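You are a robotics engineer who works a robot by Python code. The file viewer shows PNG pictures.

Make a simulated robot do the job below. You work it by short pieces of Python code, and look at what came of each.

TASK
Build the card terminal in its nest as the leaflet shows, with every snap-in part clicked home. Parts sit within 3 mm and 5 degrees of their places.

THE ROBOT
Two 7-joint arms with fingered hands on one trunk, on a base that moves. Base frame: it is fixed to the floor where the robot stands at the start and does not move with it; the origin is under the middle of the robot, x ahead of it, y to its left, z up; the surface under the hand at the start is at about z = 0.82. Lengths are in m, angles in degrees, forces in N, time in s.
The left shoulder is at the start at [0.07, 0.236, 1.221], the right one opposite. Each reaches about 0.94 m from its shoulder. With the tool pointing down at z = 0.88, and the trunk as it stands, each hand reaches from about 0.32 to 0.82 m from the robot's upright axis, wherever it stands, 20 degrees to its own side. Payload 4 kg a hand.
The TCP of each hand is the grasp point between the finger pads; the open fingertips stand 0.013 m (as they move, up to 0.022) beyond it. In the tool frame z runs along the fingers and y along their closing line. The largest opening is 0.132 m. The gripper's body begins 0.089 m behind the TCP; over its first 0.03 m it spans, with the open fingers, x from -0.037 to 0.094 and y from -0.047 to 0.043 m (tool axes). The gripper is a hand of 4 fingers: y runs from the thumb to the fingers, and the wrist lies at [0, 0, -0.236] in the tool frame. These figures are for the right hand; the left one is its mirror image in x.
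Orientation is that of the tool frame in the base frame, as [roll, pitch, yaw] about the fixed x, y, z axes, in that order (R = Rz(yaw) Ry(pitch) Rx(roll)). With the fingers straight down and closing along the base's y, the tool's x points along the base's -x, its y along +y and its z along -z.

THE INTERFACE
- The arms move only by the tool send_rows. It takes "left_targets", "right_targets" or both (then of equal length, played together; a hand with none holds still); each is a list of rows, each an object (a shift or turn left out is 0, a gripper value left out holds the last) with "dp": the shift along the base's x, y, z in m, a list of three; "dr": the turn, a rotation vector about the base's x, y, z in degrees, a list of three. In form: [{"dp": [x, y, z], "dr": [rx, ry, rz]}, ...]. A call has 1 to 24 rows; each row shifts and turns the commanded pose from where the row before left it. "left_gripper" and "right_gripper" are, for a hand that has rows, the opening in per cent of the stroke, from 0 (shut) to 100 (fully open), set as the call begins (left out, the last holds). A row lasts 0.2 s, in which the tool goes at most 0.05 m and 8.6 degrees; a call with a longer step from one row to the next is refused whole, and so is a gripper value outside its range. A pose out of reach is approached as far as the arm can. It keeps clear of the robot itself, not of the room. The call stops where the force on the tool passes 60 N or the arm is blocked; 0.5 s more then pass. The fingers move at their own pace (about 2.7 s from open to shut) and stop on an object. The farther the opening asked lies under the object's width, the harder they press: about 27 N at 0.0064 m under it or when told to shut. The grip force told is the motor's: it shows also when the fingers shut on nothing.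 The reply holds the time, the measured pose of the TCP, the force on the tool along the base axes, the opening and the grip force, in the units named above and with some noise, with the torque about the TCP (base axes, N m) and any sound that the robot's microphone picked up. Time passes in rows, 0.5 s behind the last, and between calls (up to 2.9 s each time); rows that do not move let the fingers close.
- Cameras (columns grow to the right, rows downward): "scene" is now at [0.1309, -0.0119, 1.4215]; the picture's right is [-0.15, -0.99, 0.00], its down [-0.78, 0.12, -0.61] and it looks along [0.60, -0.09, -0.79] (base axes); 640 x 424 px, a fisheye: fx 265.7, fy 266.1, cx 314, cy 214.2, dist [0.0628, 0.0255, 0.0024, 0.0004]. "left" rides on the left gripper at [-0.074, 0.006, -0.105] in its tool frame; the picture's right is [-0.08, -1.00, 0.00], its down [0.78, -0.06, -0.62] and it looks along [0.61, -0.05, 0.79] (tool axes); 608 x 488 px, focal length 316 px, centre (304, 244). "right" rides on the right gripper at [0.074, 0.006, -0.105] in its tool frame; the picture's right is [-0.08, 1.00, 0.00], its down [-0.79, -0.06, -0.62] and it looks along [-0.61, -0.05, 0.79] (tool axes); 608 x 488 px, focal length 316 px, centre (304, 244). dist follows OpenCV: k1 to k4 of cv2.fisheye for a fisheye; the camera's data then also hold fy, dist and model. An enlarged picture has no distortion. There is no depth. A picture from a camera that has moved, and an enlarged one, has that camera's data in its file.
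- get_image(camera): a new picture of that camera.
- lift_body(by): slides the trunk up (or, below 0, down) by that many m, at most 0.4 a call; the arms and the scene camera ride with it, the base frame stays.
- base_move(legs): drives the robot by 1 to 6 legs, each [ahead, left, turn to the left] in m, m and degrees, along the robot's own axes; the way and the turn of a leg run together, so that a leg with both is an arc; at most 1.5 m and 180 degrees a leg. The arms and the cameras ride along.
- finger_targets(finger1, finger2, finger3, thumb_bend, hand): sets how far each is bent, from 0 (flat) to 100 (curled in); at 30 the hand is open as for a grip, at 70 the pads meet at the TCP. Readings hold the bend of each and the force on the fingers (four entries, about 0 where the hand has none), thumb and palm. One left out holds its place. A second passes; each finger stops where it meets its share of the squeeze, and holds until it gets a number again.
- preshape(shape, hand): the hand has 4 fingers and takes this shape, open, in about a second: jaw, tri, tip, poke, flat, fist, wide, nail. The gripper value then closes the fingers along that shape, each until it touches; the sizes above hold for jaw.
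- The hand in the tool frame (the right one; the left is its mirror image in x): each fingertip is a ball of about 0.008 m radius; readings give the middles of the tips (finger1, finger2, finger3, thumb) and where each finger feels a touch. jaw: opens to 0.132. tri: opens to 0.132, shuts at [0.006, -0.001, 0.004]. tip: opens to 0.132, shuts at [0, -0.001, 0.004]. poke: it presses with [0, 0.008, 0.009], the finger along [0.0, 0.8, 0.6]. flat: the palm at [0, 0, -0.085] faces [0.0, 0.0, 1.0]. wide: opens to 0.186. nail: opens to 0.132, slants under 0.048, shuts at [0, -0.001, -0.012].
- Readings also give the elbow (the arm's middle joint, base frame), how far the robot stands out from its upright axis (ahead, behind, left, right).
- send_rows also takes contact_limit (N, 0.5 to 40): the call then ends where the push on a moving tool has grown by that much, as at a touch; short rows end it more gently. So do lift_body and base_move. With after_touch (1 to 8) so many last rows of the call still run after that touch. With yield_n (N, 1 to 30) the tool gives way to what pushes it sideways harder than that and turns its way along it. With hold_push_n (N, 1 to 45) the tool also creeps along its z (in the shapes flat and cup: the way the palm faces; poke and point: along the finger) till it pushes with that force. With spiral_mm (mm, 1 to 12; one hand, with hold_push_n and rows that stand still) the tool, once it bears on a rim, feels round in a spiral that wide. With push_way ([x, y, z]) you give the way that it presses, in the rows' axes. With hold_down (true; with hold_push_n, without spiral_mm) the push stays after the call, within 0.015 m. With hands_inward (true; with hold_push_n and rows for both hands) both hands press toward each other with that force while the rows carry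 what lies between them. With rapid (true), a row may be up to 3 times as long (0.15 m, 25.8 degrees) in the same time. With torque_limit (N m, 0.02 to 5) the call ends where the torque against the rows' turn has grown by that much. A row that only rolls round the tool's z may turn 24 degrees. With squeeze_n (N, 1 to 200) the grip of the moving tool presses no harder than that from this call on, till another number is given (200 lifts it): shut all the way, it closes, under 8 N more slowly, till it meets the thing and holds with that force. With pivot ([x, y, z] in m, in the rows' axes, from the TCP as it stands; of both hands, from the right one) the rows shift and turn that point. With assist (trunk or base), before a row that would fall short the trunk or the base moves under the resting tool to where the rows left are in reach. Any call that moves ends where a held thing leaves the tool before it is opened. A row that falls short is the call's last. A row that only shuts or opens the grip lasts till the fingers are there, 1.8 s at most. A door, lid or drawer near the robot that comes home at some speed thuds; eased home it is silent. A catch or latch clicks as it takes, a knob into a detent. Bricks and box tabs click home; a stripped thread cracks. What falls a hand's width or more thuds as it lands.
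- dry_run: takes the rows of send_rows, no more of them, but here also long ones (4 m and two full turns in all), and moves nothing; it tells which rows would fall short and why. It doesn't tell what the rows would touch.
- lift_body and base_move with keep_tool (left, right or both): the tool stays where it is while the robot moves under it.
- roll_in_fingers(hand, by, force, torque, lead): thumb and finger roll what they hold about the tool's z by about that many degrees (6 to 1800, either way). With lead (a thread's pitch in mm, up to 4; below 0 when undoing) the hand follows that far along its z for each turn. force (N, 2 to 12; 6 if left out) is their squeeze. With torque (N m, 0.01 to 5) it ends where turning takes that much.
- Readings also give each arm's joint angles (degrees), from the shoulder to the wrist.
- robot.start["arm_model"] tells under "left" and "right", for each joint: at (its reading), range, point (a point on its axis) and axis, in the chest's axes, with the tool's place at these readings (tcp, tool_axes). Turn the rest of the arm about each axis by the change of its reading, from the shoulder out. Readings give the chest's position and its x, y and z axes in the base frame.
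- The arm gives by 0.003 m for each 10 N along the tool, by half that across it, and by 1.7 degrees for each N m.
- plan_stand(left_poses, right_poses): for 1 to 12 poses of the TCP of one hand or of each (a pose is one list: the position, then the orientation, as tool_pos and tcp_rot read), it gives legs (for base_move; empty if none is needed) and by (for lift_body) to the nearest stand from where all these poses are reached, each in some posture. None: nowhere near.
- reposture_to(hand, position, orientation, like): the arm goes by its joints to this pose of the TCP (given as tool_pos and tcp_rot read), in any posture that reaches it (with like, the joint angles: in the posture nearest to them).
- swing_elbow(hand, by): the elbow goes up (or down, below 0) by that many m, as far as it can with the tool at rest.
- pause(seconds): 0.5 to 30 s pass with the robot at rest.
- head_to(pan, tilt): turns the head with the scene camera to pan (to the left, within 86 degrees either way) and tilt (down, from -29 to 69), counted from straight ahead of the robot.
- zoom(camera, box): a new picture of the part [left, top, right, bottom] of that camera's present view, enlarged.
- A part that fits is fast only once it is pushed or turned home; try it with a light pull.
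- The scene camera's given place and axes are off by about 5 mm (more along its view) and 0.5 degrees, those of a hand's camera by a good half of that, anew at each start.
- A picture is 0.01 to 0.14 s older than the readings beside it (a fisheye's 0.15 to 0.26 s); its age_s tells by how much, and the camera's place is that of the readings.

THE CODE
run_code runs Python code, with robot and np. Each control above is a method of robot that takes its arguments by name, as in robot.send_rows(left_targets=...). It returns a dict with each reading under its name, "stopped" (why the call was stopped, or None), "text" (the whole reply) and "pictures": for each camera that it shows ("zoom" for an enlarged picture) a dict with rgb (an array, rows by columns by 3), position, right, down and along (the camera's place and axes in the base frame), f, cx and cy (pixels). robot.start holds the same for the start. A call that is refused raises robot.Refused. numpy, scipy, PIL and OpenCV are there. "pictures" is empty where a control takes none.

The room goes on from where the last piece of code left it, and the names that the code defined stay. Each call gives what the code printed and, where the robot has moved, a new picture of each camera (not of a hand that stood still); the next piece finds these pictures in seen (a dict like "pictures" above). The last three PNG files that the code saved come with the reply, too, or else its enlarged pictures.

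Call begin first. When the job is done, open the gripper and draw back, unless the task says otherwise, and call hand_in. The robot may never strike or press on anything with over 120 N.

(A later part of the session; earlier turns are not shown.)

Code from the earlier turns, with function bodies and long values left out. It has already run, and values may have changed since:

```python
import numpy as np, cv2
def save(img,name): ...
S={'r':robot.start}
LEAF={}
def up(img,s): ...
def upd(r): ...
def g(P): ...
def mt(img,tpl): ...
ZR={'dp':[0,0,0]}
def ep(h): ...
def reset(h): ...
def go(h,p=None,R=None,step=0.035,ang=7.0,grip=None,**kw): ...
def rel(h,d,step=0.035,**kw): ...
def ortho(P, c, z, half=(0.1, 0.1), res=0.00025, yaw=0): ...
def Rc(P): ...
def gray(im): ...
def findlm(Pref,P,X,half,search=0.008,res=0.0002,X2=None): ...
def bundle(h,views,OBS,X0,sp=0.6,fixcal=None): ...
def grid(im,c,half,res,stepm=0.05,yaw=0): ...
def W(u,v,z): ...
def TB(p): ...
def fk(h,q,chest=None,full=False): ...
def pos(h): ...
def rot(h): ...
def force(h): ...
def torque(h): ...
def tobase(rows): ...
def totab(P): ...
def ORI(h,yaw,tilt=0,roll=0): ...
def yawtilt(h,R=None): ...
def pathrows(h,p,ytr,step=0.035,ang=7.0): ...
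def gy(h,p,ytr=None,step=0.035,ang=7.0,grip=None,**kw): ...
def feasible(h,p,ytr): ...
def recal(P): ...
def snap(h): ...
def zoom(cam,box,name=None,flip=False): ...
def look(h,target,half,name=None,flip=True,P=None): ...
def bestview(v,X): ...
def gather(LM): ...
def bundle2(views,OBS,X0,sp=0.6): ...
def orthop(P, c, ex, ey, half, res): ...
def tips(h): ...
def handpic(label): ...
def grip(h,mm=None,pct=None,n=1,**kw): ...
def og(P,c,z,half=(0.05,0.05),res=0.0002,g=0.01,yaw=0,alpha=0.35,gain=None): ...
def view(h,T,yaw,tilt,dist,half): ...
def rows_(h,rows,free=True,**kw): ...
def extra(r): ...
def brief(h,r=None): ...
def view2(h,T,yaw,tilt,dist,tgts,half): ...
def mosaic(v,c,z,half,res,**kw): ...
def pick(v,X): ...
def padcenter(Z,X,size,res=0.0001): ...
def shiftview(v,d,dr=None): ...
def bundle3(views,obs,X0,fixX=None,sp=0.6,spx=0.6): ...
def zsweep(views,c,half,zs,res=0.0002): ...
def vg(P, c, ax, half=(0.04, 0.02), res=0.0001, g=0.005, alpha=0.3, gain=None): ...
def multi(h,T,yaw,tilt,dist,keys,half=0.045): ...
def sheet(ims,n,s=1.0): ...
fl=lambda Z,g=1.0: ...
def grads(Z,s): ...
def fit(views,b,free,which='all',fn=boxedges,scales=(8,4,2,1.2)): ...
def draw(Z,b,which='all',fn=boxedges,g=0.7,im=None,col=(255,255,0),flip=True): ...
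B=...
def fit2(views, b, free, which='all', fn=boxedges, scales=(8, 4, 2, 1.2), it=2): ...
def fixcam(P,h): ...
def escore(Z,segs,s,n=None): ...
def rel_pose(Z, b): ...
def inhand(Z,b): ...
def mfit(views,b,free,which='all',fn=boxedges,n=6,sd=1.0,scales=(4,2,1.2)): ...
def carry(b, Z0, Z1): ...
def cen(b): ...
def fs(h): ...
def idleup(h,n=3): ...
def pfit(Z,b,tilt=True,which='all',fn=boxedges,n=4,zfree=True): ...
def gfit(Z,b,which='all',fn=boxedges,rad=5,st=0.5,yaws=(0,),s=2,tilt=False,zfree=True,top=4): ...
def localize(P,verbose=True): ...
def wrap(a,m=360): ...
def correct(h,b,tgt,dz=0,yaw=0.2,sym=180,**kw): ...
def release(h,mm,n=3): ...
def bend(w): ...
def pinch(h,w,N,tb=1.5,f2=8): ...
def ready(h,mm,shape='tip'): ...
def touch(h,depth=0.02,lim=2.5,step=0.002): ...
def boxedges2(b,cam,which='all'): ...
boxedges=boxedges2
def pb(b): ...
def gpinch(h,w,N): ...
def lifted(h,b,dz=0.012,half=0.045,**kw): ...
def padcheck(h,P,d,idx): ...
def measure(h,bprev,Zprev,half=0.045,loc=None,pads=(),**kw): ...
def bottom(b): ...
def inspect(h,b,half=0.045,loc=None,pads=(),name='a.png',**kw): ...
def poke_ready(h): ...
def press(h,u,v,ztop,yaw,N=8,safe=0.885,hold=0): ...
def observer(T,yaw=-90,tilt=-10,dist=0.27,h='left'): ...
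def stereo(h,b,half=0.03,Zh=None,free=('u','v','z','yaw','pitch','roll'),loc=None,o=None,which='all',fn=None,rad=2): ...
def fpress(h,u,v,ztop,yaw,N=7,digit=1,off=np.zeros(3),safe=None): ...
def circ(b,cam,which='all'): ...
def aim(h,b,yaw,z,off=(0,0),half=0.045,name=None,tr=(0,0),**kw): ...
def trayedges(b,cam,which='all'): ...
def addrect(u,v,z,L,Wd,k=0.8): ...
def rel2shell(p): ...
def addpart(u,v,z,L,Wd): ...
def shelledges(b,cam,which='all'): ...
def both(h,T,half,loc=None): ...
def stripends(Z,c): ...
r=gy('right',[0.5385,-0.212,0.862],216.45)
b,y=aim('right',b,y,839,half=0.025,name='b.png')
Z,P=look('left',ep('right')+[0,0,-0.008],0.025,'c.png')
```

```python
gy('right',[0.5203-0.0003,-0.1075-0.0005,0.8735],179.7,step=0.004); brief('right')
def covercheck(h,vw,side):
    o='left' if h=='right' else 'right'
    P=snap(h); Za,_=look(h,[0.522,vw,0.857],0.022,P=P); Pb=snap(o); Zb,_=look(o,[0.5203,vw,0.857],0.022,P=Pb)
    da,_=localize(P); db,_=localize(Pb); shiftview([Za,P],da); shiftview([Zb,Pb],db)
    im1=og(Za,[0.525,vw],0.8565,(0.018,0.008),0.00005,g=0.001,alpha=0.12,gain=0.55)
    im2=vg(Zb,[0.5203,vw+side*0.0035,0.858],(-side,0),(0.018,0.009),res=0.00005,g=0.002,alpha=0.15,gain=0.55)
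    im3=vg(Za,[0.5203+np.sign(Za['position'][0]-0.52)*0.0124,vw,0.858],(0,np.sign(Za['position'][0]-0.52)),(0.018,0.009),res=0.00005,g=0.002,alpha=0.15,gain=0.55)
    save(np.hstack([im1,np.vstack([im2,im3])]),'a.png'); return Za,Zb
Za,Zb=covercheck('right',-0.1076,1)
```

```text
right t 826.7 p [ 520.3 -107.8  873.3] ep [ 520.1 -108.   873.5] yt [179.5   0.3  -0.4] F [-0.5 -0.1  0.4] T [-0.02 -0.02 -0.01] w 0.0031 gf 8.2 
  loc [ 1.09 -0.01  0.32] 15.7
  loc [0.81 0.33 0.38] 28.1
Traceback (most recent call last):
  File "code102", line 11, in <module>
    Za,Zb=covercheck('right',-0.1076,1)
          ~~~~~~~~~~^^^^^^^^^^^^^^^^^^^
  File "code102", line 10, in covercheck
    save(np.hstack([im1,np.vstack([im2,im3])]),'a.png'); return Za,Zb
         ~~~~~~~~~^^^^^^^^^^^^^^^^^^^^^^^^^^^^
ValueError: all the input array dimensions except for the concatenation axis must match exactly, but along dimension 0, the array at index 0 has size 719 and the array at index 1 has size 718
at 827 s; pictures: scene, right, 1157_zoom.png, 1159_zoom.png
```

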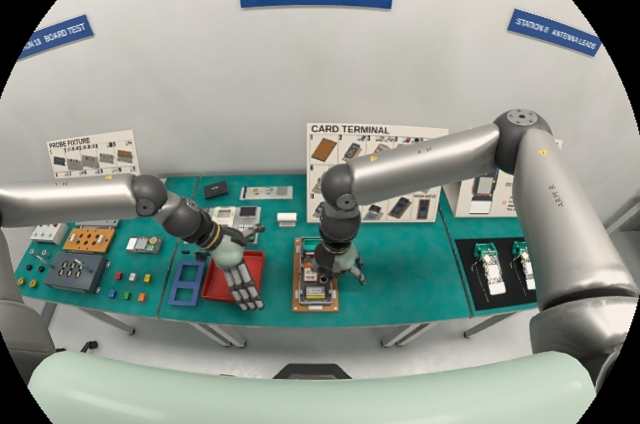

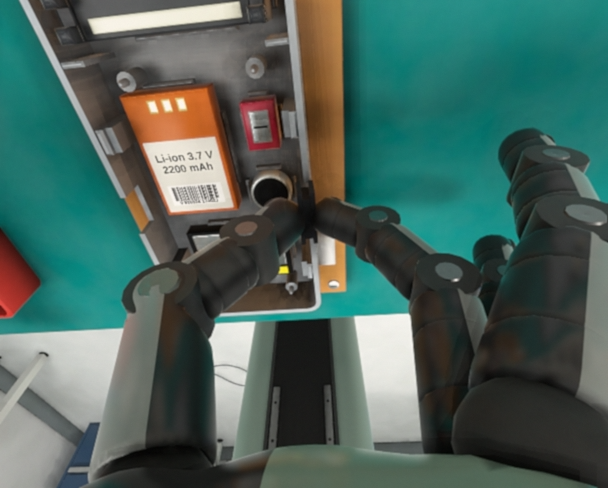

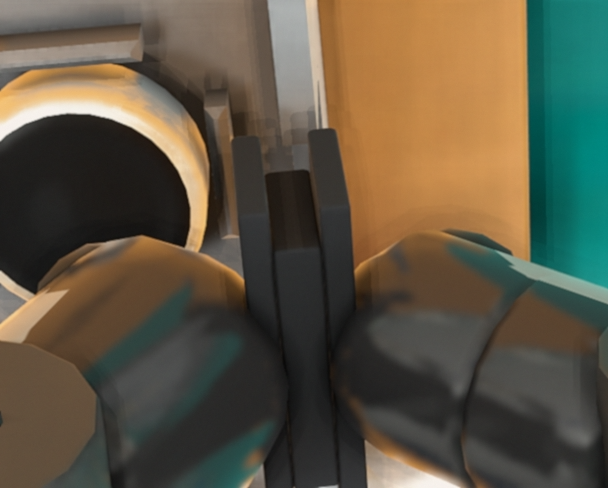

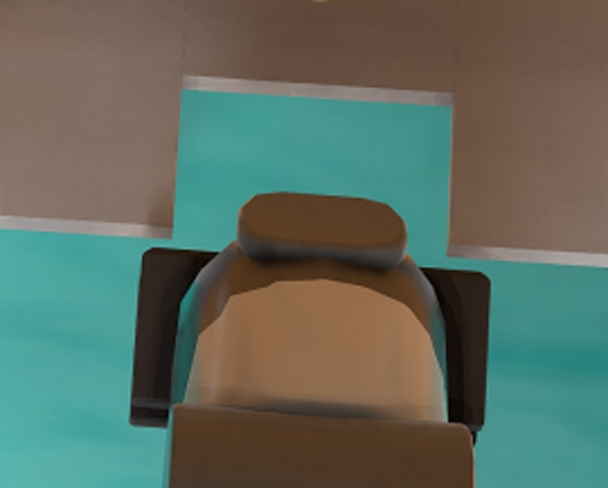

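```python
def hcat(ims):
    H=max(i.shape[0] for i in ims); return np.hstack([np.pad(i,((0,H-i.shape[0]),(0,0),(0,0))) for i in ims])
def covercheck(h,vw,side):
    o='left' if h=='right' else 'right'
    P=snap(h); Za,_=look(h,[0.522,vw,0.857],0.022,P=P); Pb=snap(o); Zb,_=look(o,[0.5203,vw,0.857],0.022,P=Pb)
    da,_=localize(P); db,_=localize(Pb); shiftview([Za,P],da); shiftview([Zb,Pb],db)
    im1=og(Za,[0.522,vw],0.8565,(0.018,0.008),0.00005,g=0.002,alpha=0.15,gain=0.55)
    im2=vg(Zb,[0.5203,vw+side*0.0035,0.858],(-side,0),(0.018,0.009),res=0.00005,g=0.002,alpha=0.15,gain=0.55)
    im3=vg(Za,[0.5203+np.sign(Za['position'][0]-0.52)*0.0124,vw,0.858],(0,np.sign(Za['position'][0]-0.52)),(0.018,0.009),res=0.00005,g=0.002,alpha=0.15,gain=0.55)
    save(hcat([im1,np.vstack([im2,im3])]),'a.png'); return Za,Zb
rel('right',[-0.00025,-0.0006,-0.0015]); brief('right')
Za,Zb=covercheck('right',-0.1076,1)
```

```text
right t 827.4 p [ 521.2 -108.4  870.3] ep [ 520.1 -108.5  871.6] yt [179.5   0.3  -0.4] F [0.6 0.7 0.4] T [-0.02  0.02  0.  ] w 0.0031 gf 7.9 
  loc [ 0.7  -0.64  1.43] 15.8
  loc [0.79 0.23 0.38] 27.4
at 827 s; pictures: scene, a.png
```

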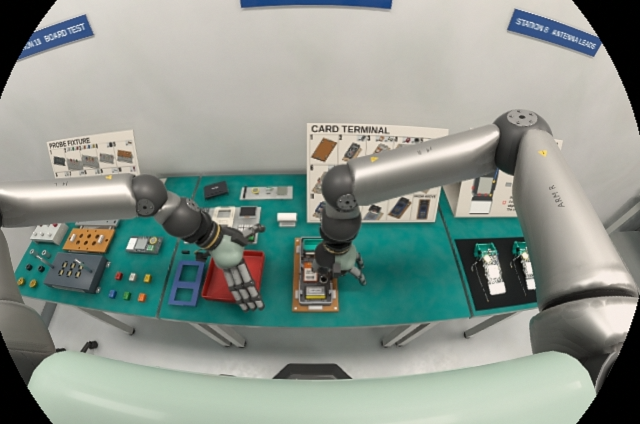

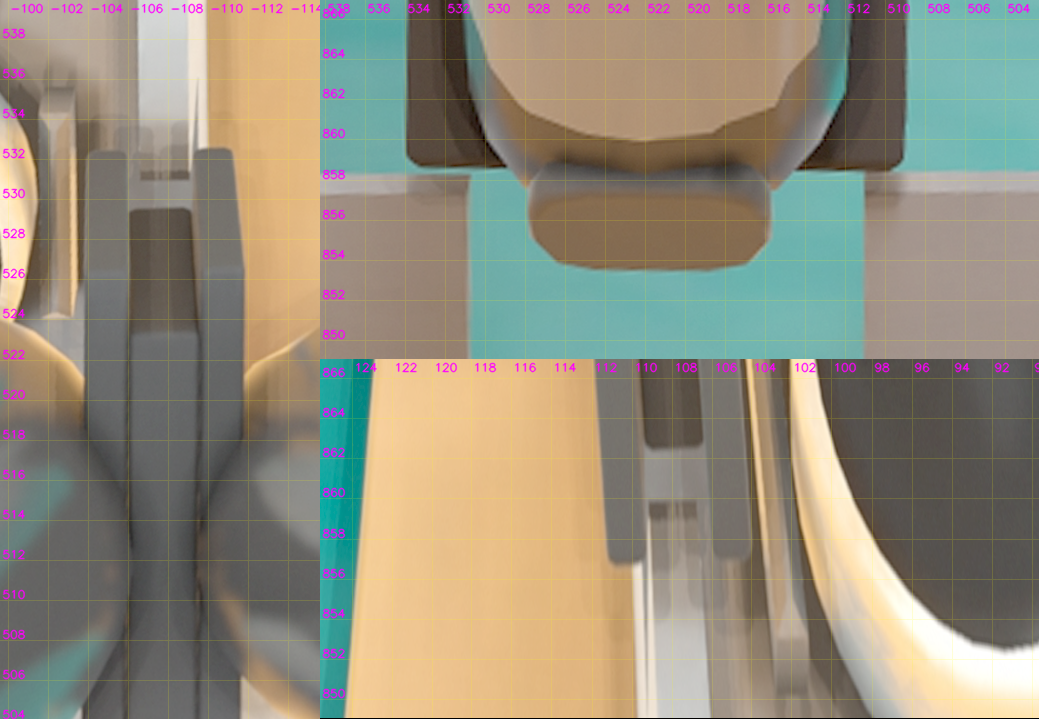

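```python
rel('right',[-0.0005,-0.0002,-0.0011])
r=touch('right',0.004,2,step=0.001); fs('right')
Za,Zb=covercheck('right',-0.1076,1)
```

```text
right t 829.5 p [ 521.  -109.   866.5] ep [ 519.9 -108.8  866.5] yt [179.5   0.3  -0.3] F [0.9 0.2 0.5] T [-0.03  0.01 -0.02] w 0.0031 gf 8.1 
   fingers [[23.3, 78.0, 3.5], [0.0, 7.9, 5.4], [-23.6, 80.1, 2.7], [0.0, -11.0, 3.0]] [26.0, 70.0, 24.0, 68.0] [0.0, 7.5, 0.0, 0.0, 7.1, 0.0] 0.0031
  loc [ 0.86 -0.1   1.44] 15.9
  loc [0.77 0.04 0.42] 28.1
at 830 s; pictures: scene, right, a.png
```

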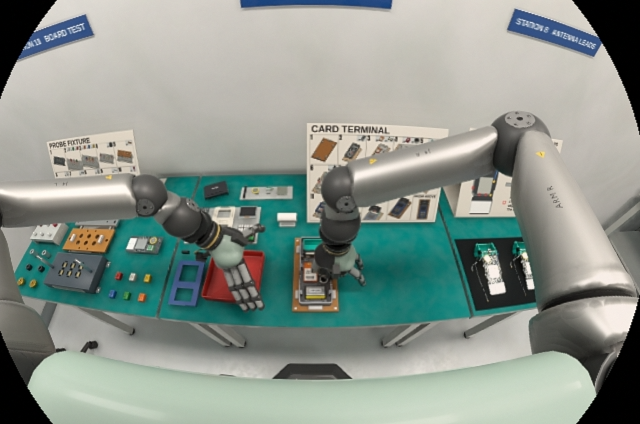

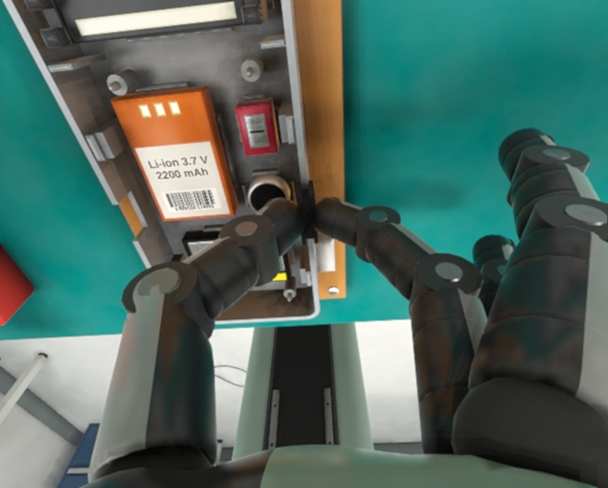

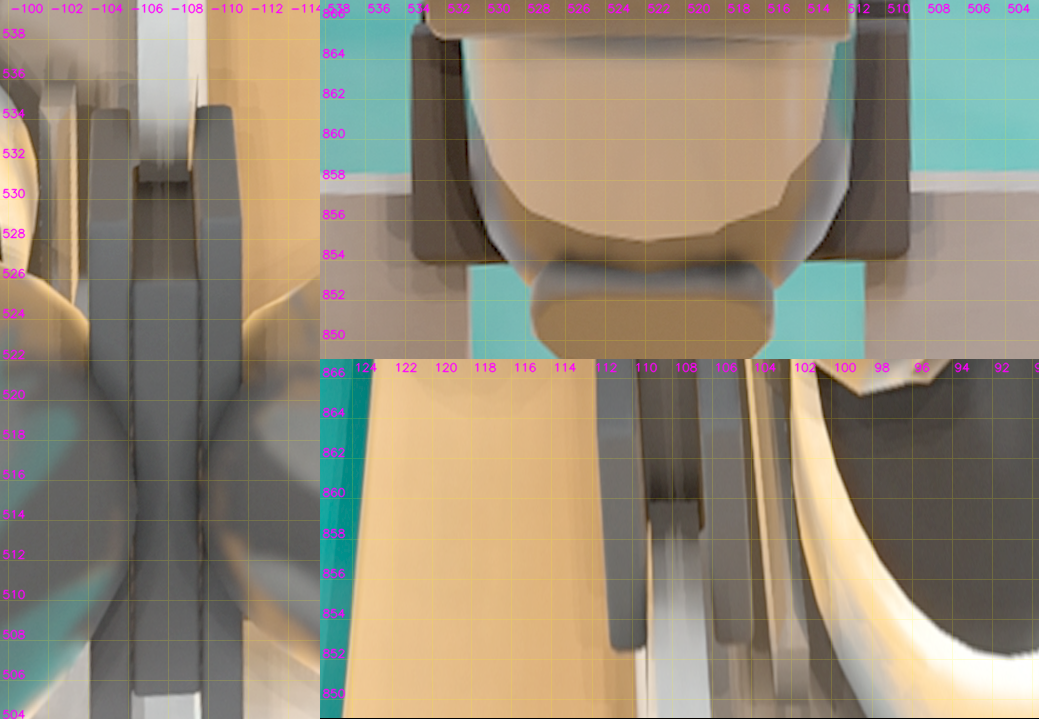

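```python
import inspect as _ins
print(pos('right'),pos('left'))
save(up(LEAF[6],1.7),'a.png')
```

```text
[ 0.521  -0.109   0.8665] [0.5114 0.0623 0.923 ]
at 830 s; pictures: a.png
```

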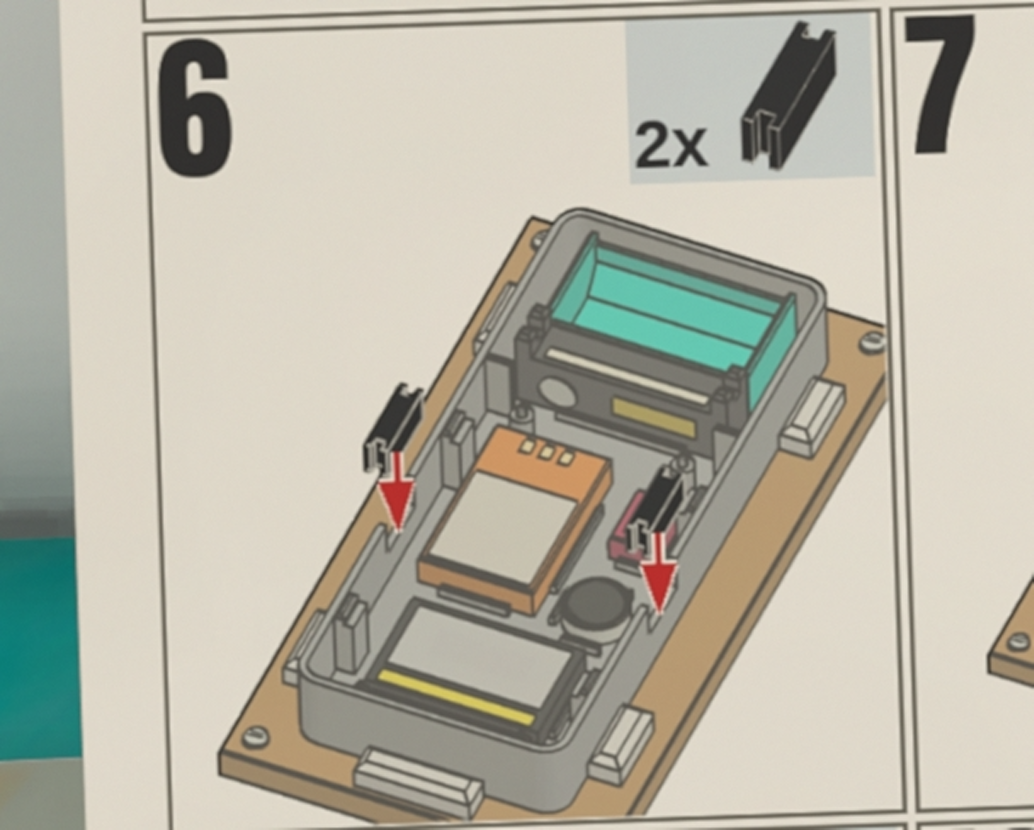

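```python
r=touch('right',0.012,5,step=0.001); brief('right'); print([l for l in S['r']['text'].split('\n') if 'heard' in l or 'touch' in l])
Za,Zb=covercheck('right',-0.1076,1)
```

```text
   >> stopped in row 13 (right hand): TOUCH
right t 832.7 p [ 520.5 -109.2  857.7] ep [ 519.9 -108.8  857.7] yt [179.5   0.3  -0.3] F [0.3 0.7 0.7] T [ 0.   -0.01  0.01] w 0.0028 gf 8.3 STOP
right t 832.7 p [ 520.5 -109.2  857.7] ep [ 519.9 -108.8  857.7] yt [179.5   0.3  -0.3] F [0.3 0.7 0.7] T [ 0.   -0.01  0.01] w 0.0028 gf 8.3 STOP
['right_touch: [-, [-0.0008, 0.0023, 0.005], -, [-0.0007, -0.0035, 0.0036]]']
  loc [ 1.04 -0.16  1.  ] 15.3
  loc [0.67 0.41 0.35] 27.8
at 833 s; pictures: scene, right, a.png
```

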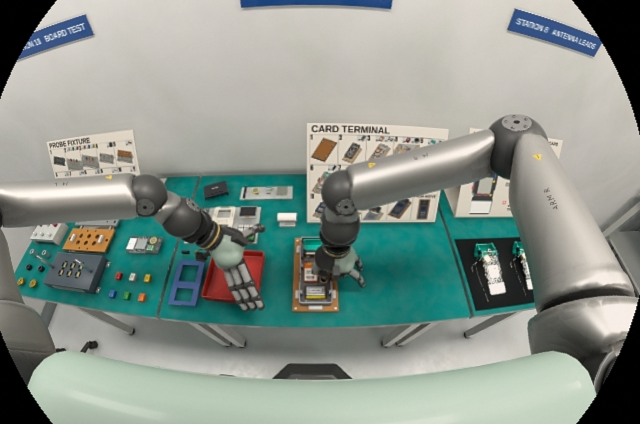

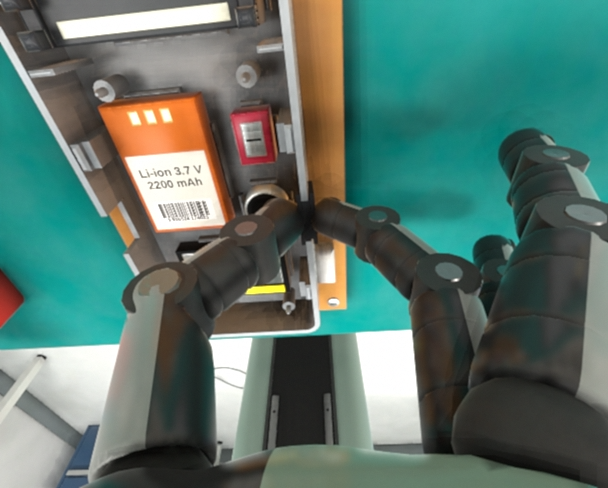

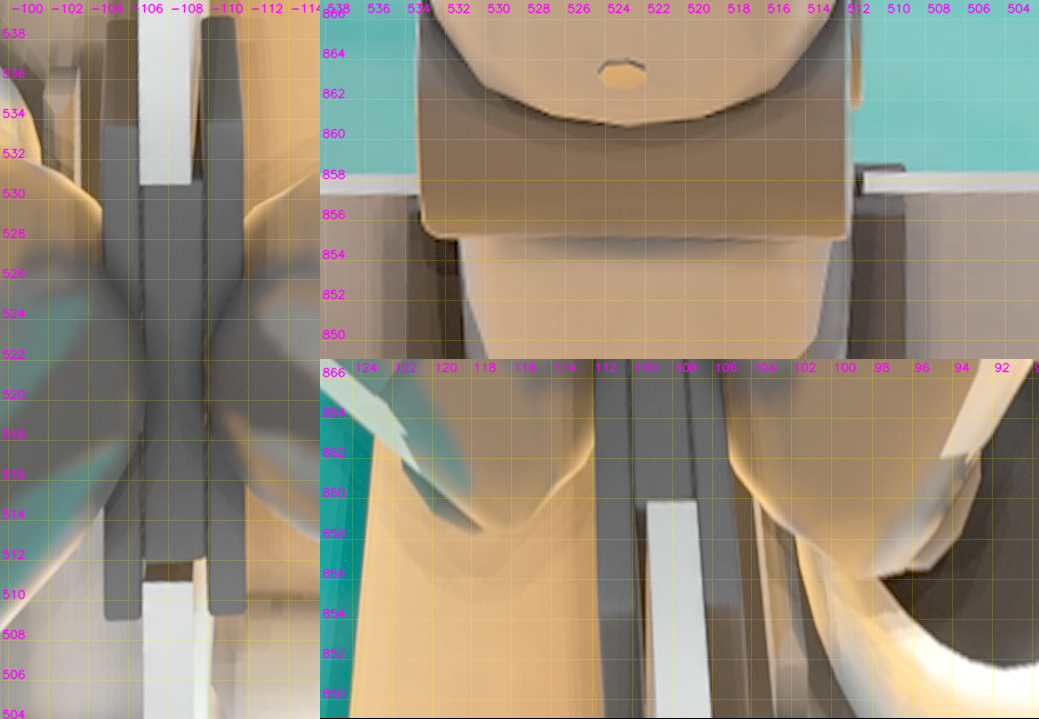

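```python
grip('right',14,n=3); print(S['r']['text'].count('heard'))
rel('right',[0,0,0.025],step=0.005); brief('right')
Za,Zb=covercheck('right',-0.1076,1)
```

```text
0
right t 835.9 p [ 521.2 -110.   882. ] ep [ 520.3 -109.2  882.5] yt [179.5   0.3  -0.3] F [0.3 0.6 1.2] T [ 0.02  0.   -0.03] w 0.0132 gf 0.0 
  loc [0.31 0.3  0.07] 16.2
  loc [0.72 0.37 0.37] 28.4
at 836 s; pictures: scene, right, a.png
```

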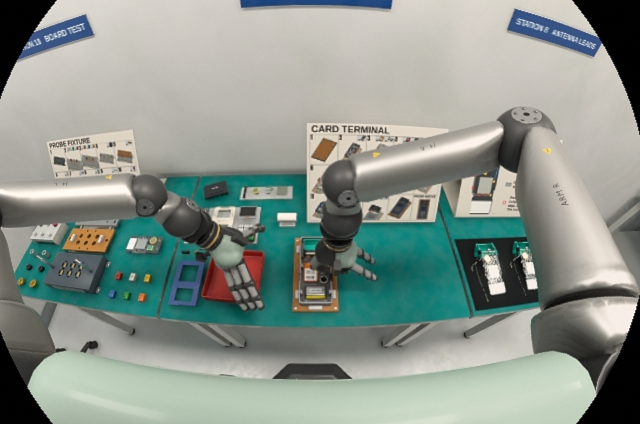

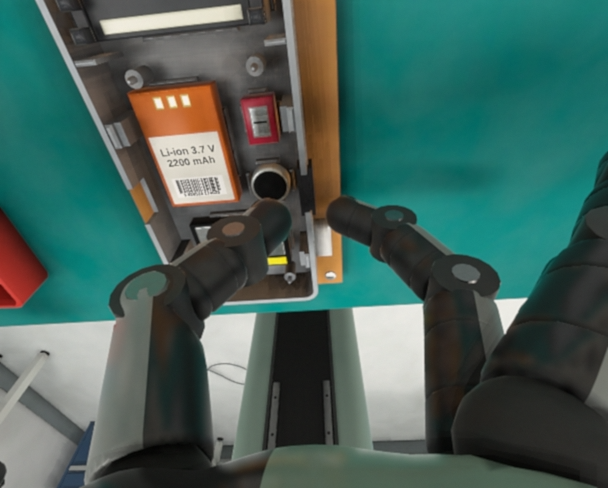

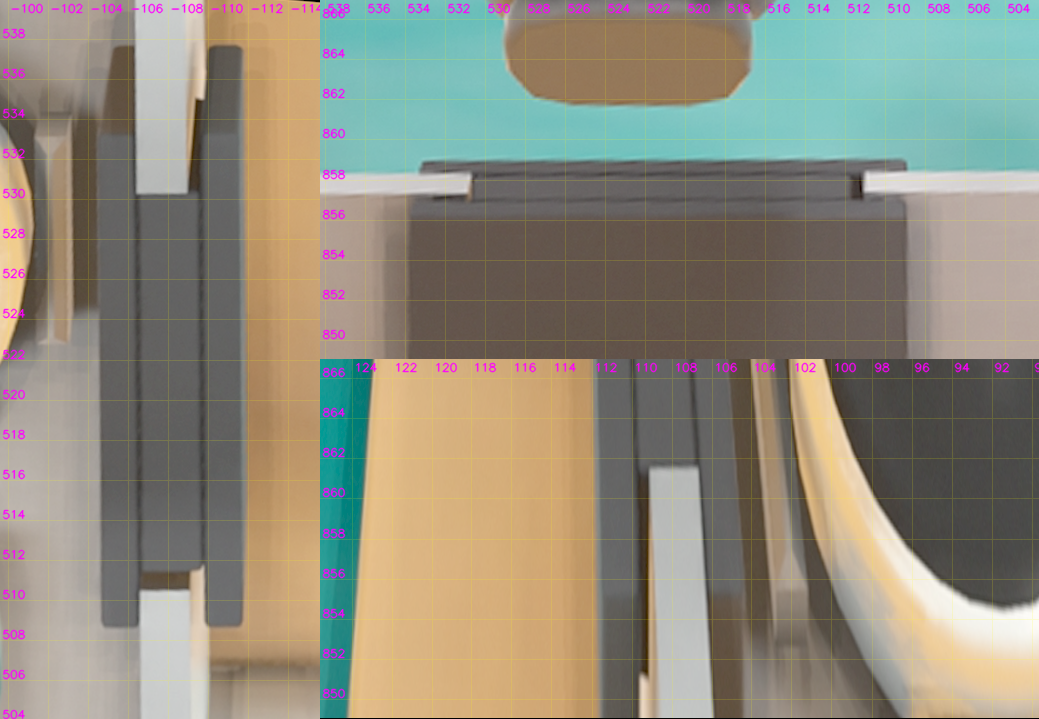

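```python
print(fpress('right',521,-107.5,856,179.5,N=10))
Za,Zb=covercheck('right',-0.1076,1)
```

```text
>> stopped in row 11 (right hand): TOUCH
right t 840.5 p [520.9 -91.1 869.9] ep [521.1 -90.8 869.9] yt [179.5  -0.2   0.3] F [ 0.5 -0.   3.6] T [-0.06 -0.02  0.  ] w 0.0121 gf 0.0 STOP
    [0.0, 3.6, 0.1, 0.1, 0.0, 0.1] ['right_touch: [-, [0.0007, 0.0133, 0.015], -, -]']
False
  loc [ 0.33 -0.62  0.34] 17.0
  loc [ 0.67  0.28 -0.1 ] 27.4
at 842 s; pictures: scene, right, a.png
```

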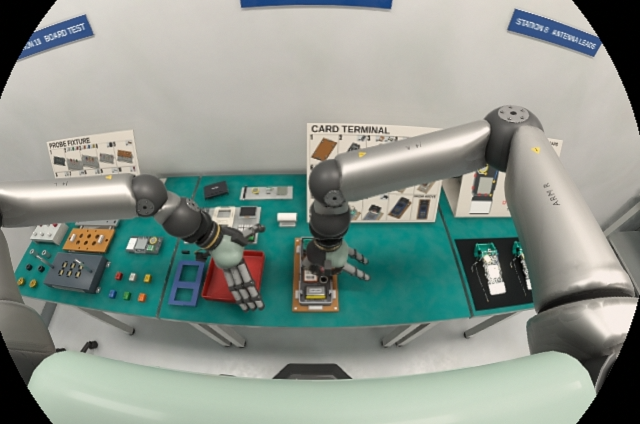

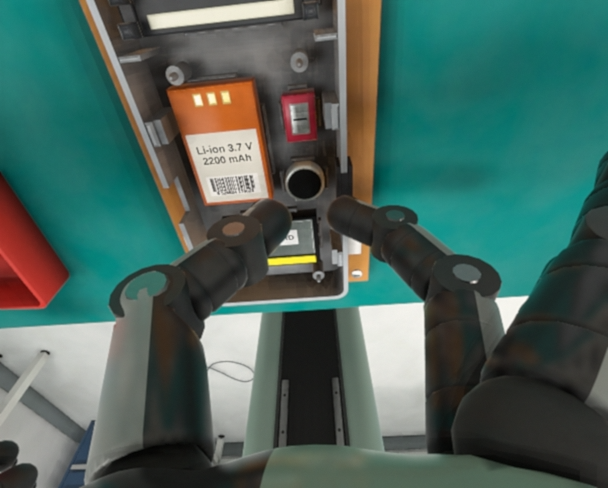

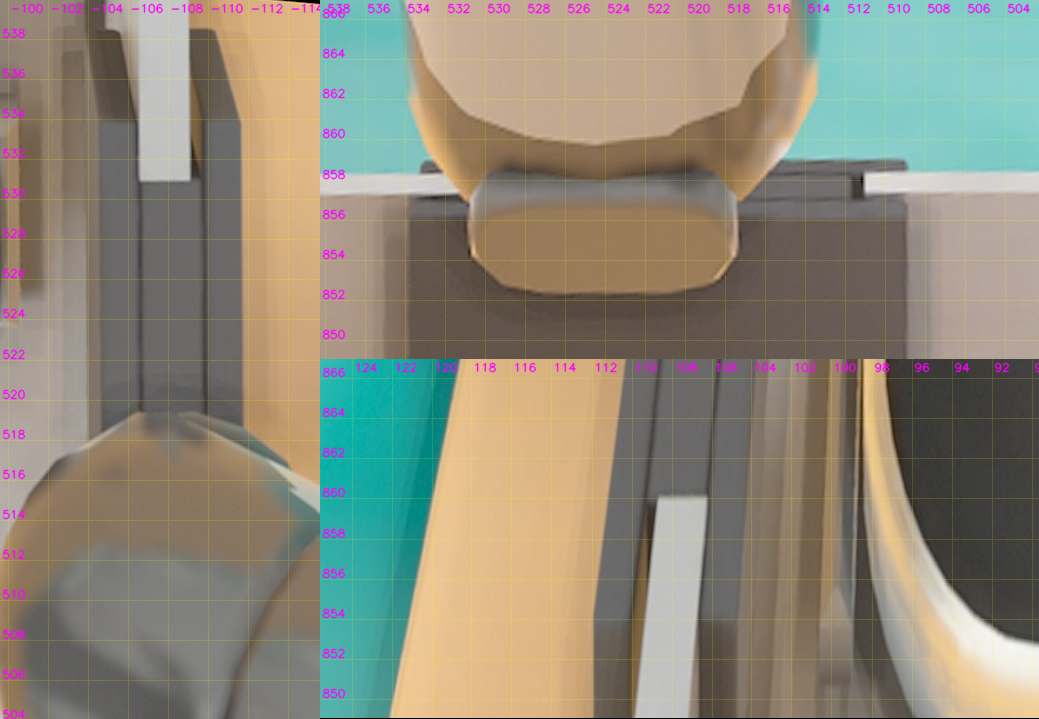

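```python
print([ (k,LEAF[k].shape) for k in LEAF])
def cell(k,s=0.9): 
    im=LEAF[k]; return cv2.resize(im,None,fx=s,fy=s,interpolation=cv2.INTER_AREA)
save(np.vstack([np.hstack([cell(k) for k in r]) for r in ([3,4,5],[6,7,8])]),'a.png')
save(np.vstack([np.hstack([cell(k) for k in r]) for r in ([9,10,11],[12,13,14])]),'b.png')
save(up(LEAF[15],1.5),'c.png')
```

```text
[(1, (488, 608, 3)), (2, (488, 608, 3)), (3, (488, 608, 3)), (4, (488, 608, 3)), (5, (488, 608, 3)), (6, (488, 608, 3)), (7, (488, 608, 3)), (8, (488, 608, 3)), (9, (488, 608, 3)), (10, (488, 608, 3)), (11, (488, 608, 3)), (12, (488, 608, 3)), (13, (488, 608, 3)), (14, (488, 608, 3)), (15, (488, 608, 3))]
at 842 s; pictures: a.png, b.png, c.png
```

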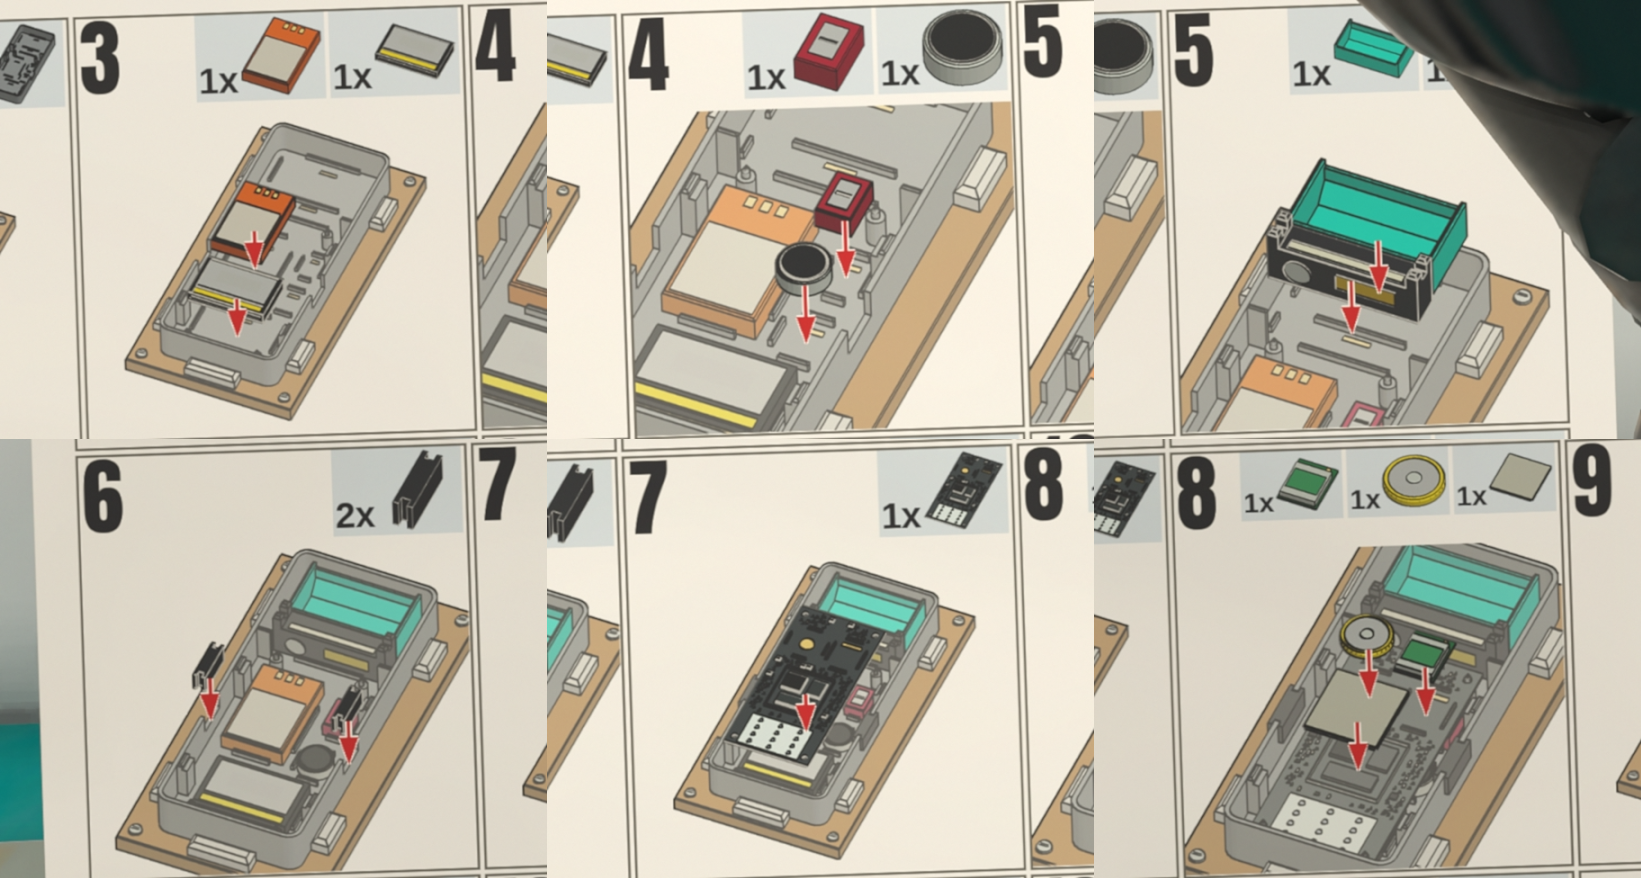

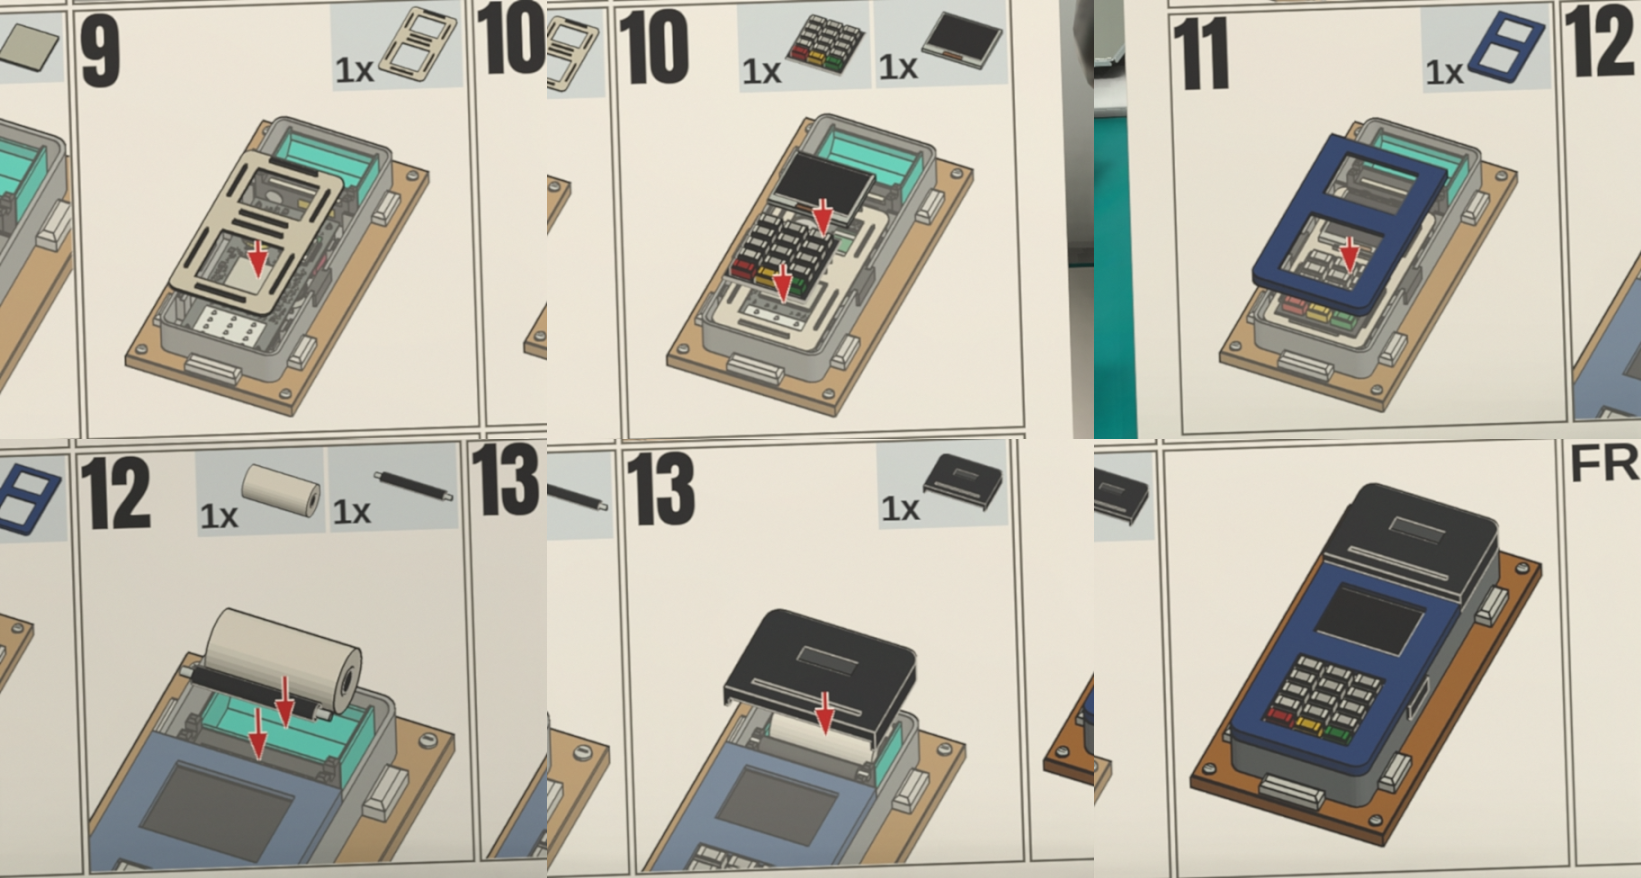

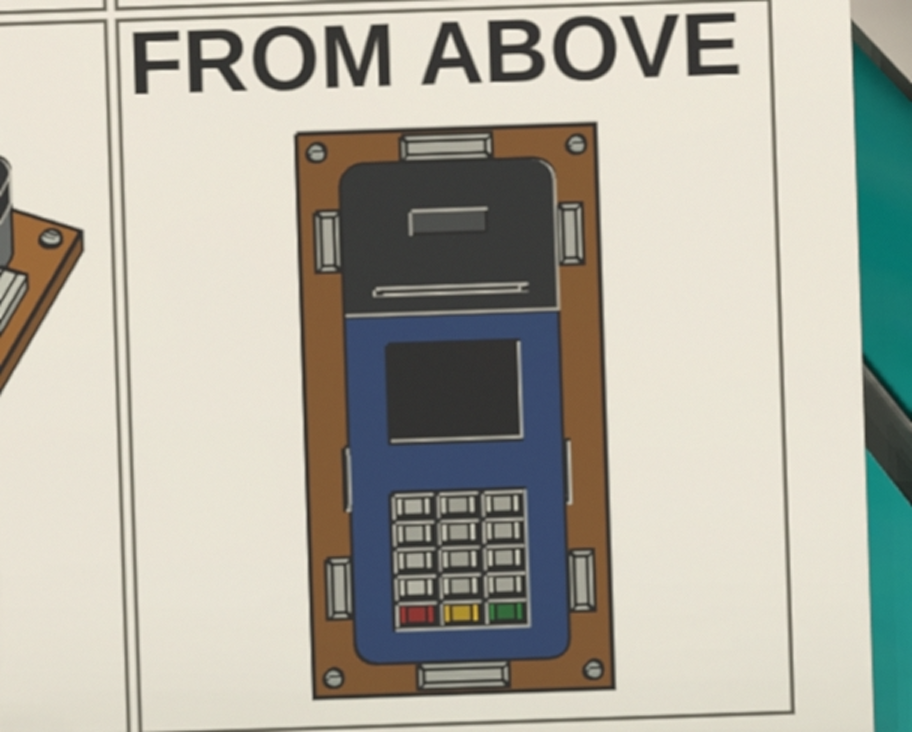

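```python
gy('right',[0.5205,-0.0935,0.876],179.5,step=0.005)
r=touch('right',0.01,3,step=0.001)
r=rows_('right',[ZR]*10,hold_push_n=18); brief('right'); print(r['text'][:600]); print([l for l in r['text'].split('\n') if 'heard' in l or 'touch' in l])
rel('right',[0,0,0.03],step=0.005)
Za,Zb=covercheck('right',-0.1076,1)
```

```text
>> stopped in row 8 (right hand): TOUCH
right t 844.9 p [520.1 -93.2 869.7] ep [520.3 -93.7 869.7] yt [179.5   0.2  -0. ] F [-0.1 -0.3  2.1] T [-0.04 -0.01  0.  ] w 0.0128 gf 0.1 STOP
right t 847.3 p [520.5 -93.1 869.4] ep [520.3 -93.7 869.4] yt [179.5   0.    0.5] F [-1.6 -1.6 19.3] T [-0.24  0.04 -0.01] w 0.0118 gf 0.0 
time: 847.3
left_tool_pos: [0.5136, -0.0219, 0.9235]
left_tcp_rot: [-179.8, -32.1, -99.6]
left_wrist_force: [0.8, -0.6, 0.1]
left_mean force: [-0.03, 0.01, -0.07]
left_wrist_torque: [0.01, 0.0, -0.04]
left_grip_width: 0.1853
left_gripper_force: 0.1
left_shape: wide
left_bend: [2.0, 3.0, 1.0, 0.0]
left_finger forces: [0.0, 0.0, 0.0, 0.1, 0.0, 0.0]
left_fingertips: [[-0.0231, 0.1018, -0.0121], [-0.0006, 0.1, -0.0116], [0.0222, 0.1031, -0.0122], [-0.0001, -0.1024, -0.0173]]
left_joint angles: [98.8, 56.6, -123.0, 124.8, -37.2, 4.0, -27.2]
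left_elbow: [0.4498, 0.3815, 1.31]
right_tool_pos: [0.498,
['right_touch: [-, [0.0005, 0.0128, 0.0139], -, -]']
  loc [-0.15  0.66  0.42] 16.4
  loc [0.64 0.26 0.47] 28.4
at 849 s; pictures: scene, right, a.png
```

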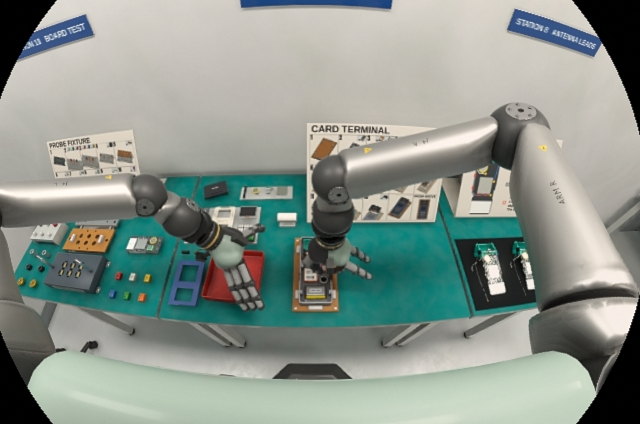

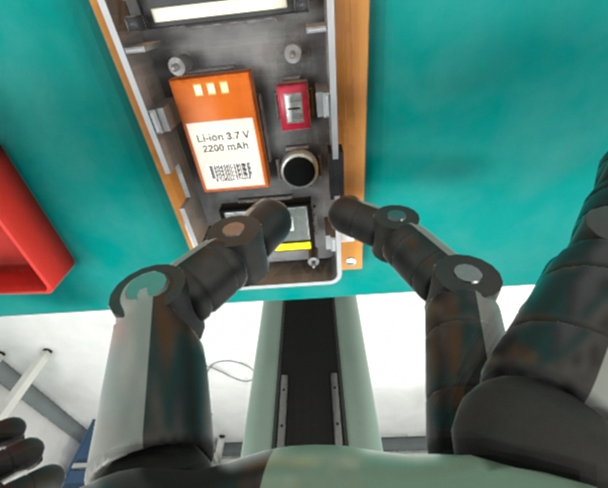

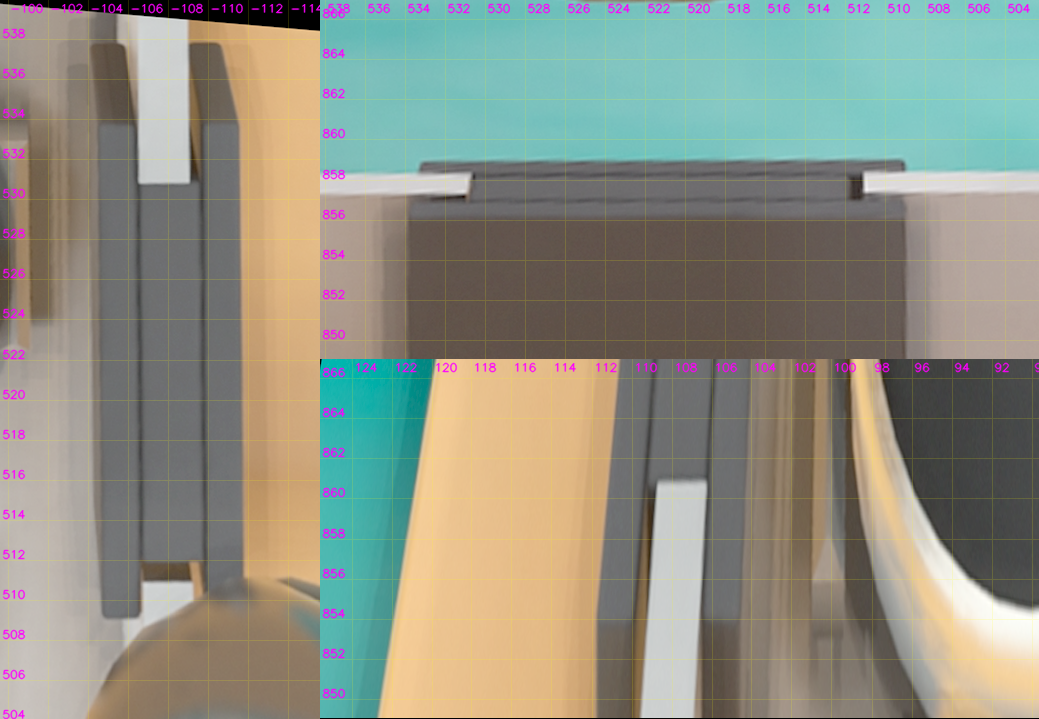

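```python
print(B['sc1'])
gy('right',[0.52,-0.20,0.98],179.5)
gy('right',[0.52,-0.25,0.98],90)
gy('left',[0.511,0.063,1.0],[-90,-32])
gy('left',[0.613,0.333,0.93],[-90,0])
ready('left',20)
Z,P=look('left',[0.613,0.333,0.828],0.05)
save(og(Z,[0.613,0.333],0.831,(0.035,0.035),0.0001,g=0.005),'a.png')
```

```text
{'u': 538.5, 'v': -211.9, 'z': 831.2, 'yaw': 36.45, 'L': 24.8, 'W': 7.05, 'H': 11.2, 'rects': [(0, 0, 19.4, 3.3, 0)]}
   fingers [[-23.0, 102.6, -12.8], [0.1, 18.1, 5.3], [23.7, 102.2, -11.9], [0.3, -18.9, 3.5]] [0.0, 64.0, 1.0, 64.0] [0.0, 0.0, 0.1, 0.0, 0.0, 0.0] 0.0194
at 863 s; pictures: scene, right, left, a.png
```

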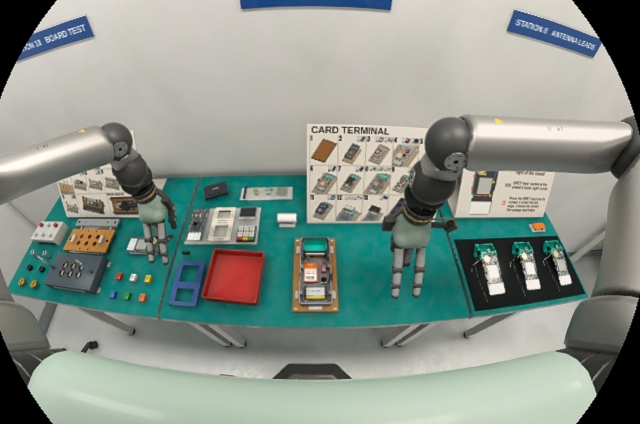

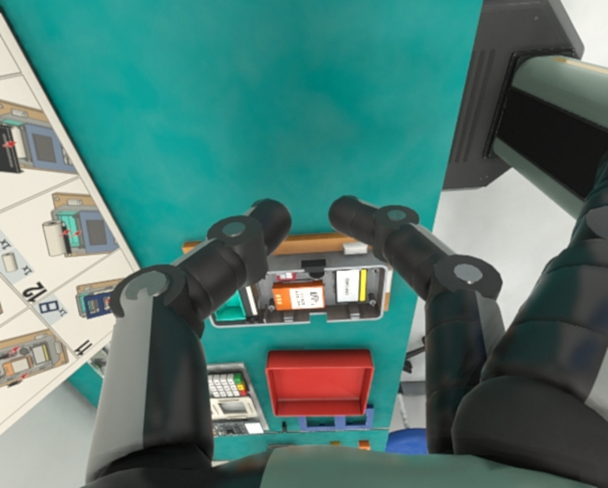

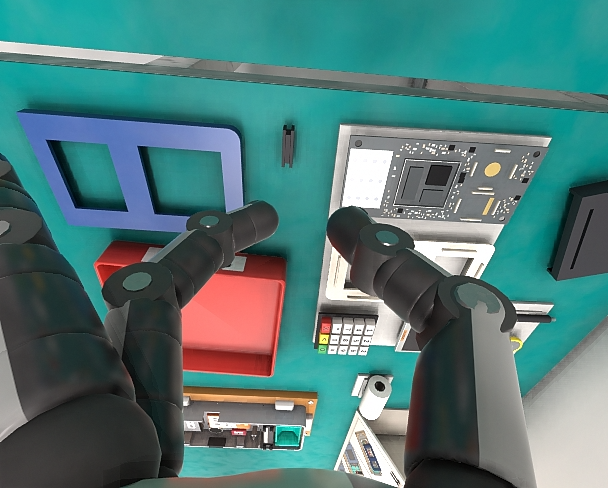

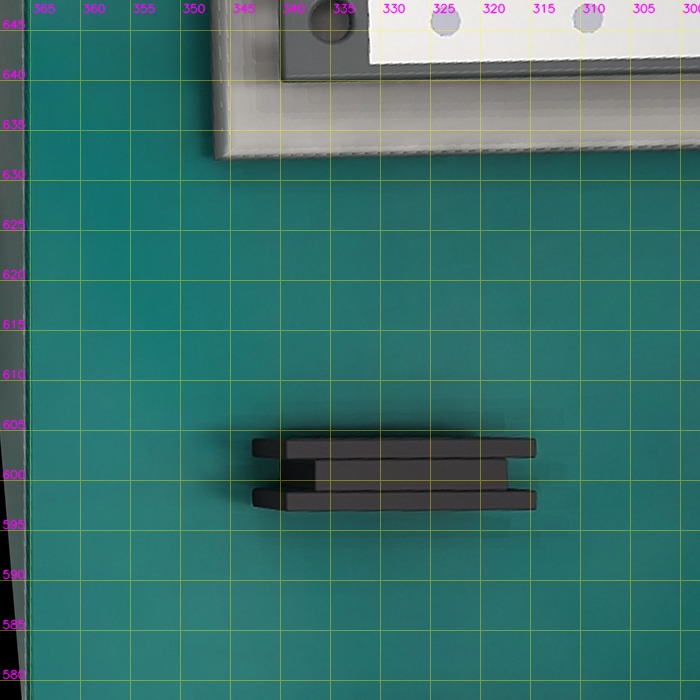

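```python
b=dict(B['sc1'],u=600.6,v=326.8,yaw=90.2,z=831.5)
grip('left',14,n=3)
gy('left',[0.6006,0.3268,0.865],[-89.8,0])
b,y=aim('left',b,-89.8,846,half=0.03)
Z,P=look('left',cen(b),0.03); c=gfit(Z,b,zfree=False,rad=2); print(pb(c),rel_pose(Z,c).round(2),y); fs('left')
save(draw(Z,c,'all',boxedges),'a.png')
```

```text
seen {'u': 600.59, 'v': 326.84, 'z': 831.5, 'yaw': 90.32, 'score': 18.7} [  0.6   1.4 -31. ]
{'u': 600.19, 'v': 327.94, 'z': 831.5, 'yaw': 89.95, 'score': 18.48} [ -1.9    0.85 -15.32] -89.68294804996569
   fingers [[-22.6, 98.8, -9.9], [0.5, 14.9, 5.5], [22.8, 102.6, -12.5], [0.4, -17.6, 2.5]] [4.0, 66.0, 1.0, 66.0] [0.1, 0.0, 0.1, 0.0, 0.1, 0.1] 0.0136
at 867 s; pictures: scene, left, a.png
```

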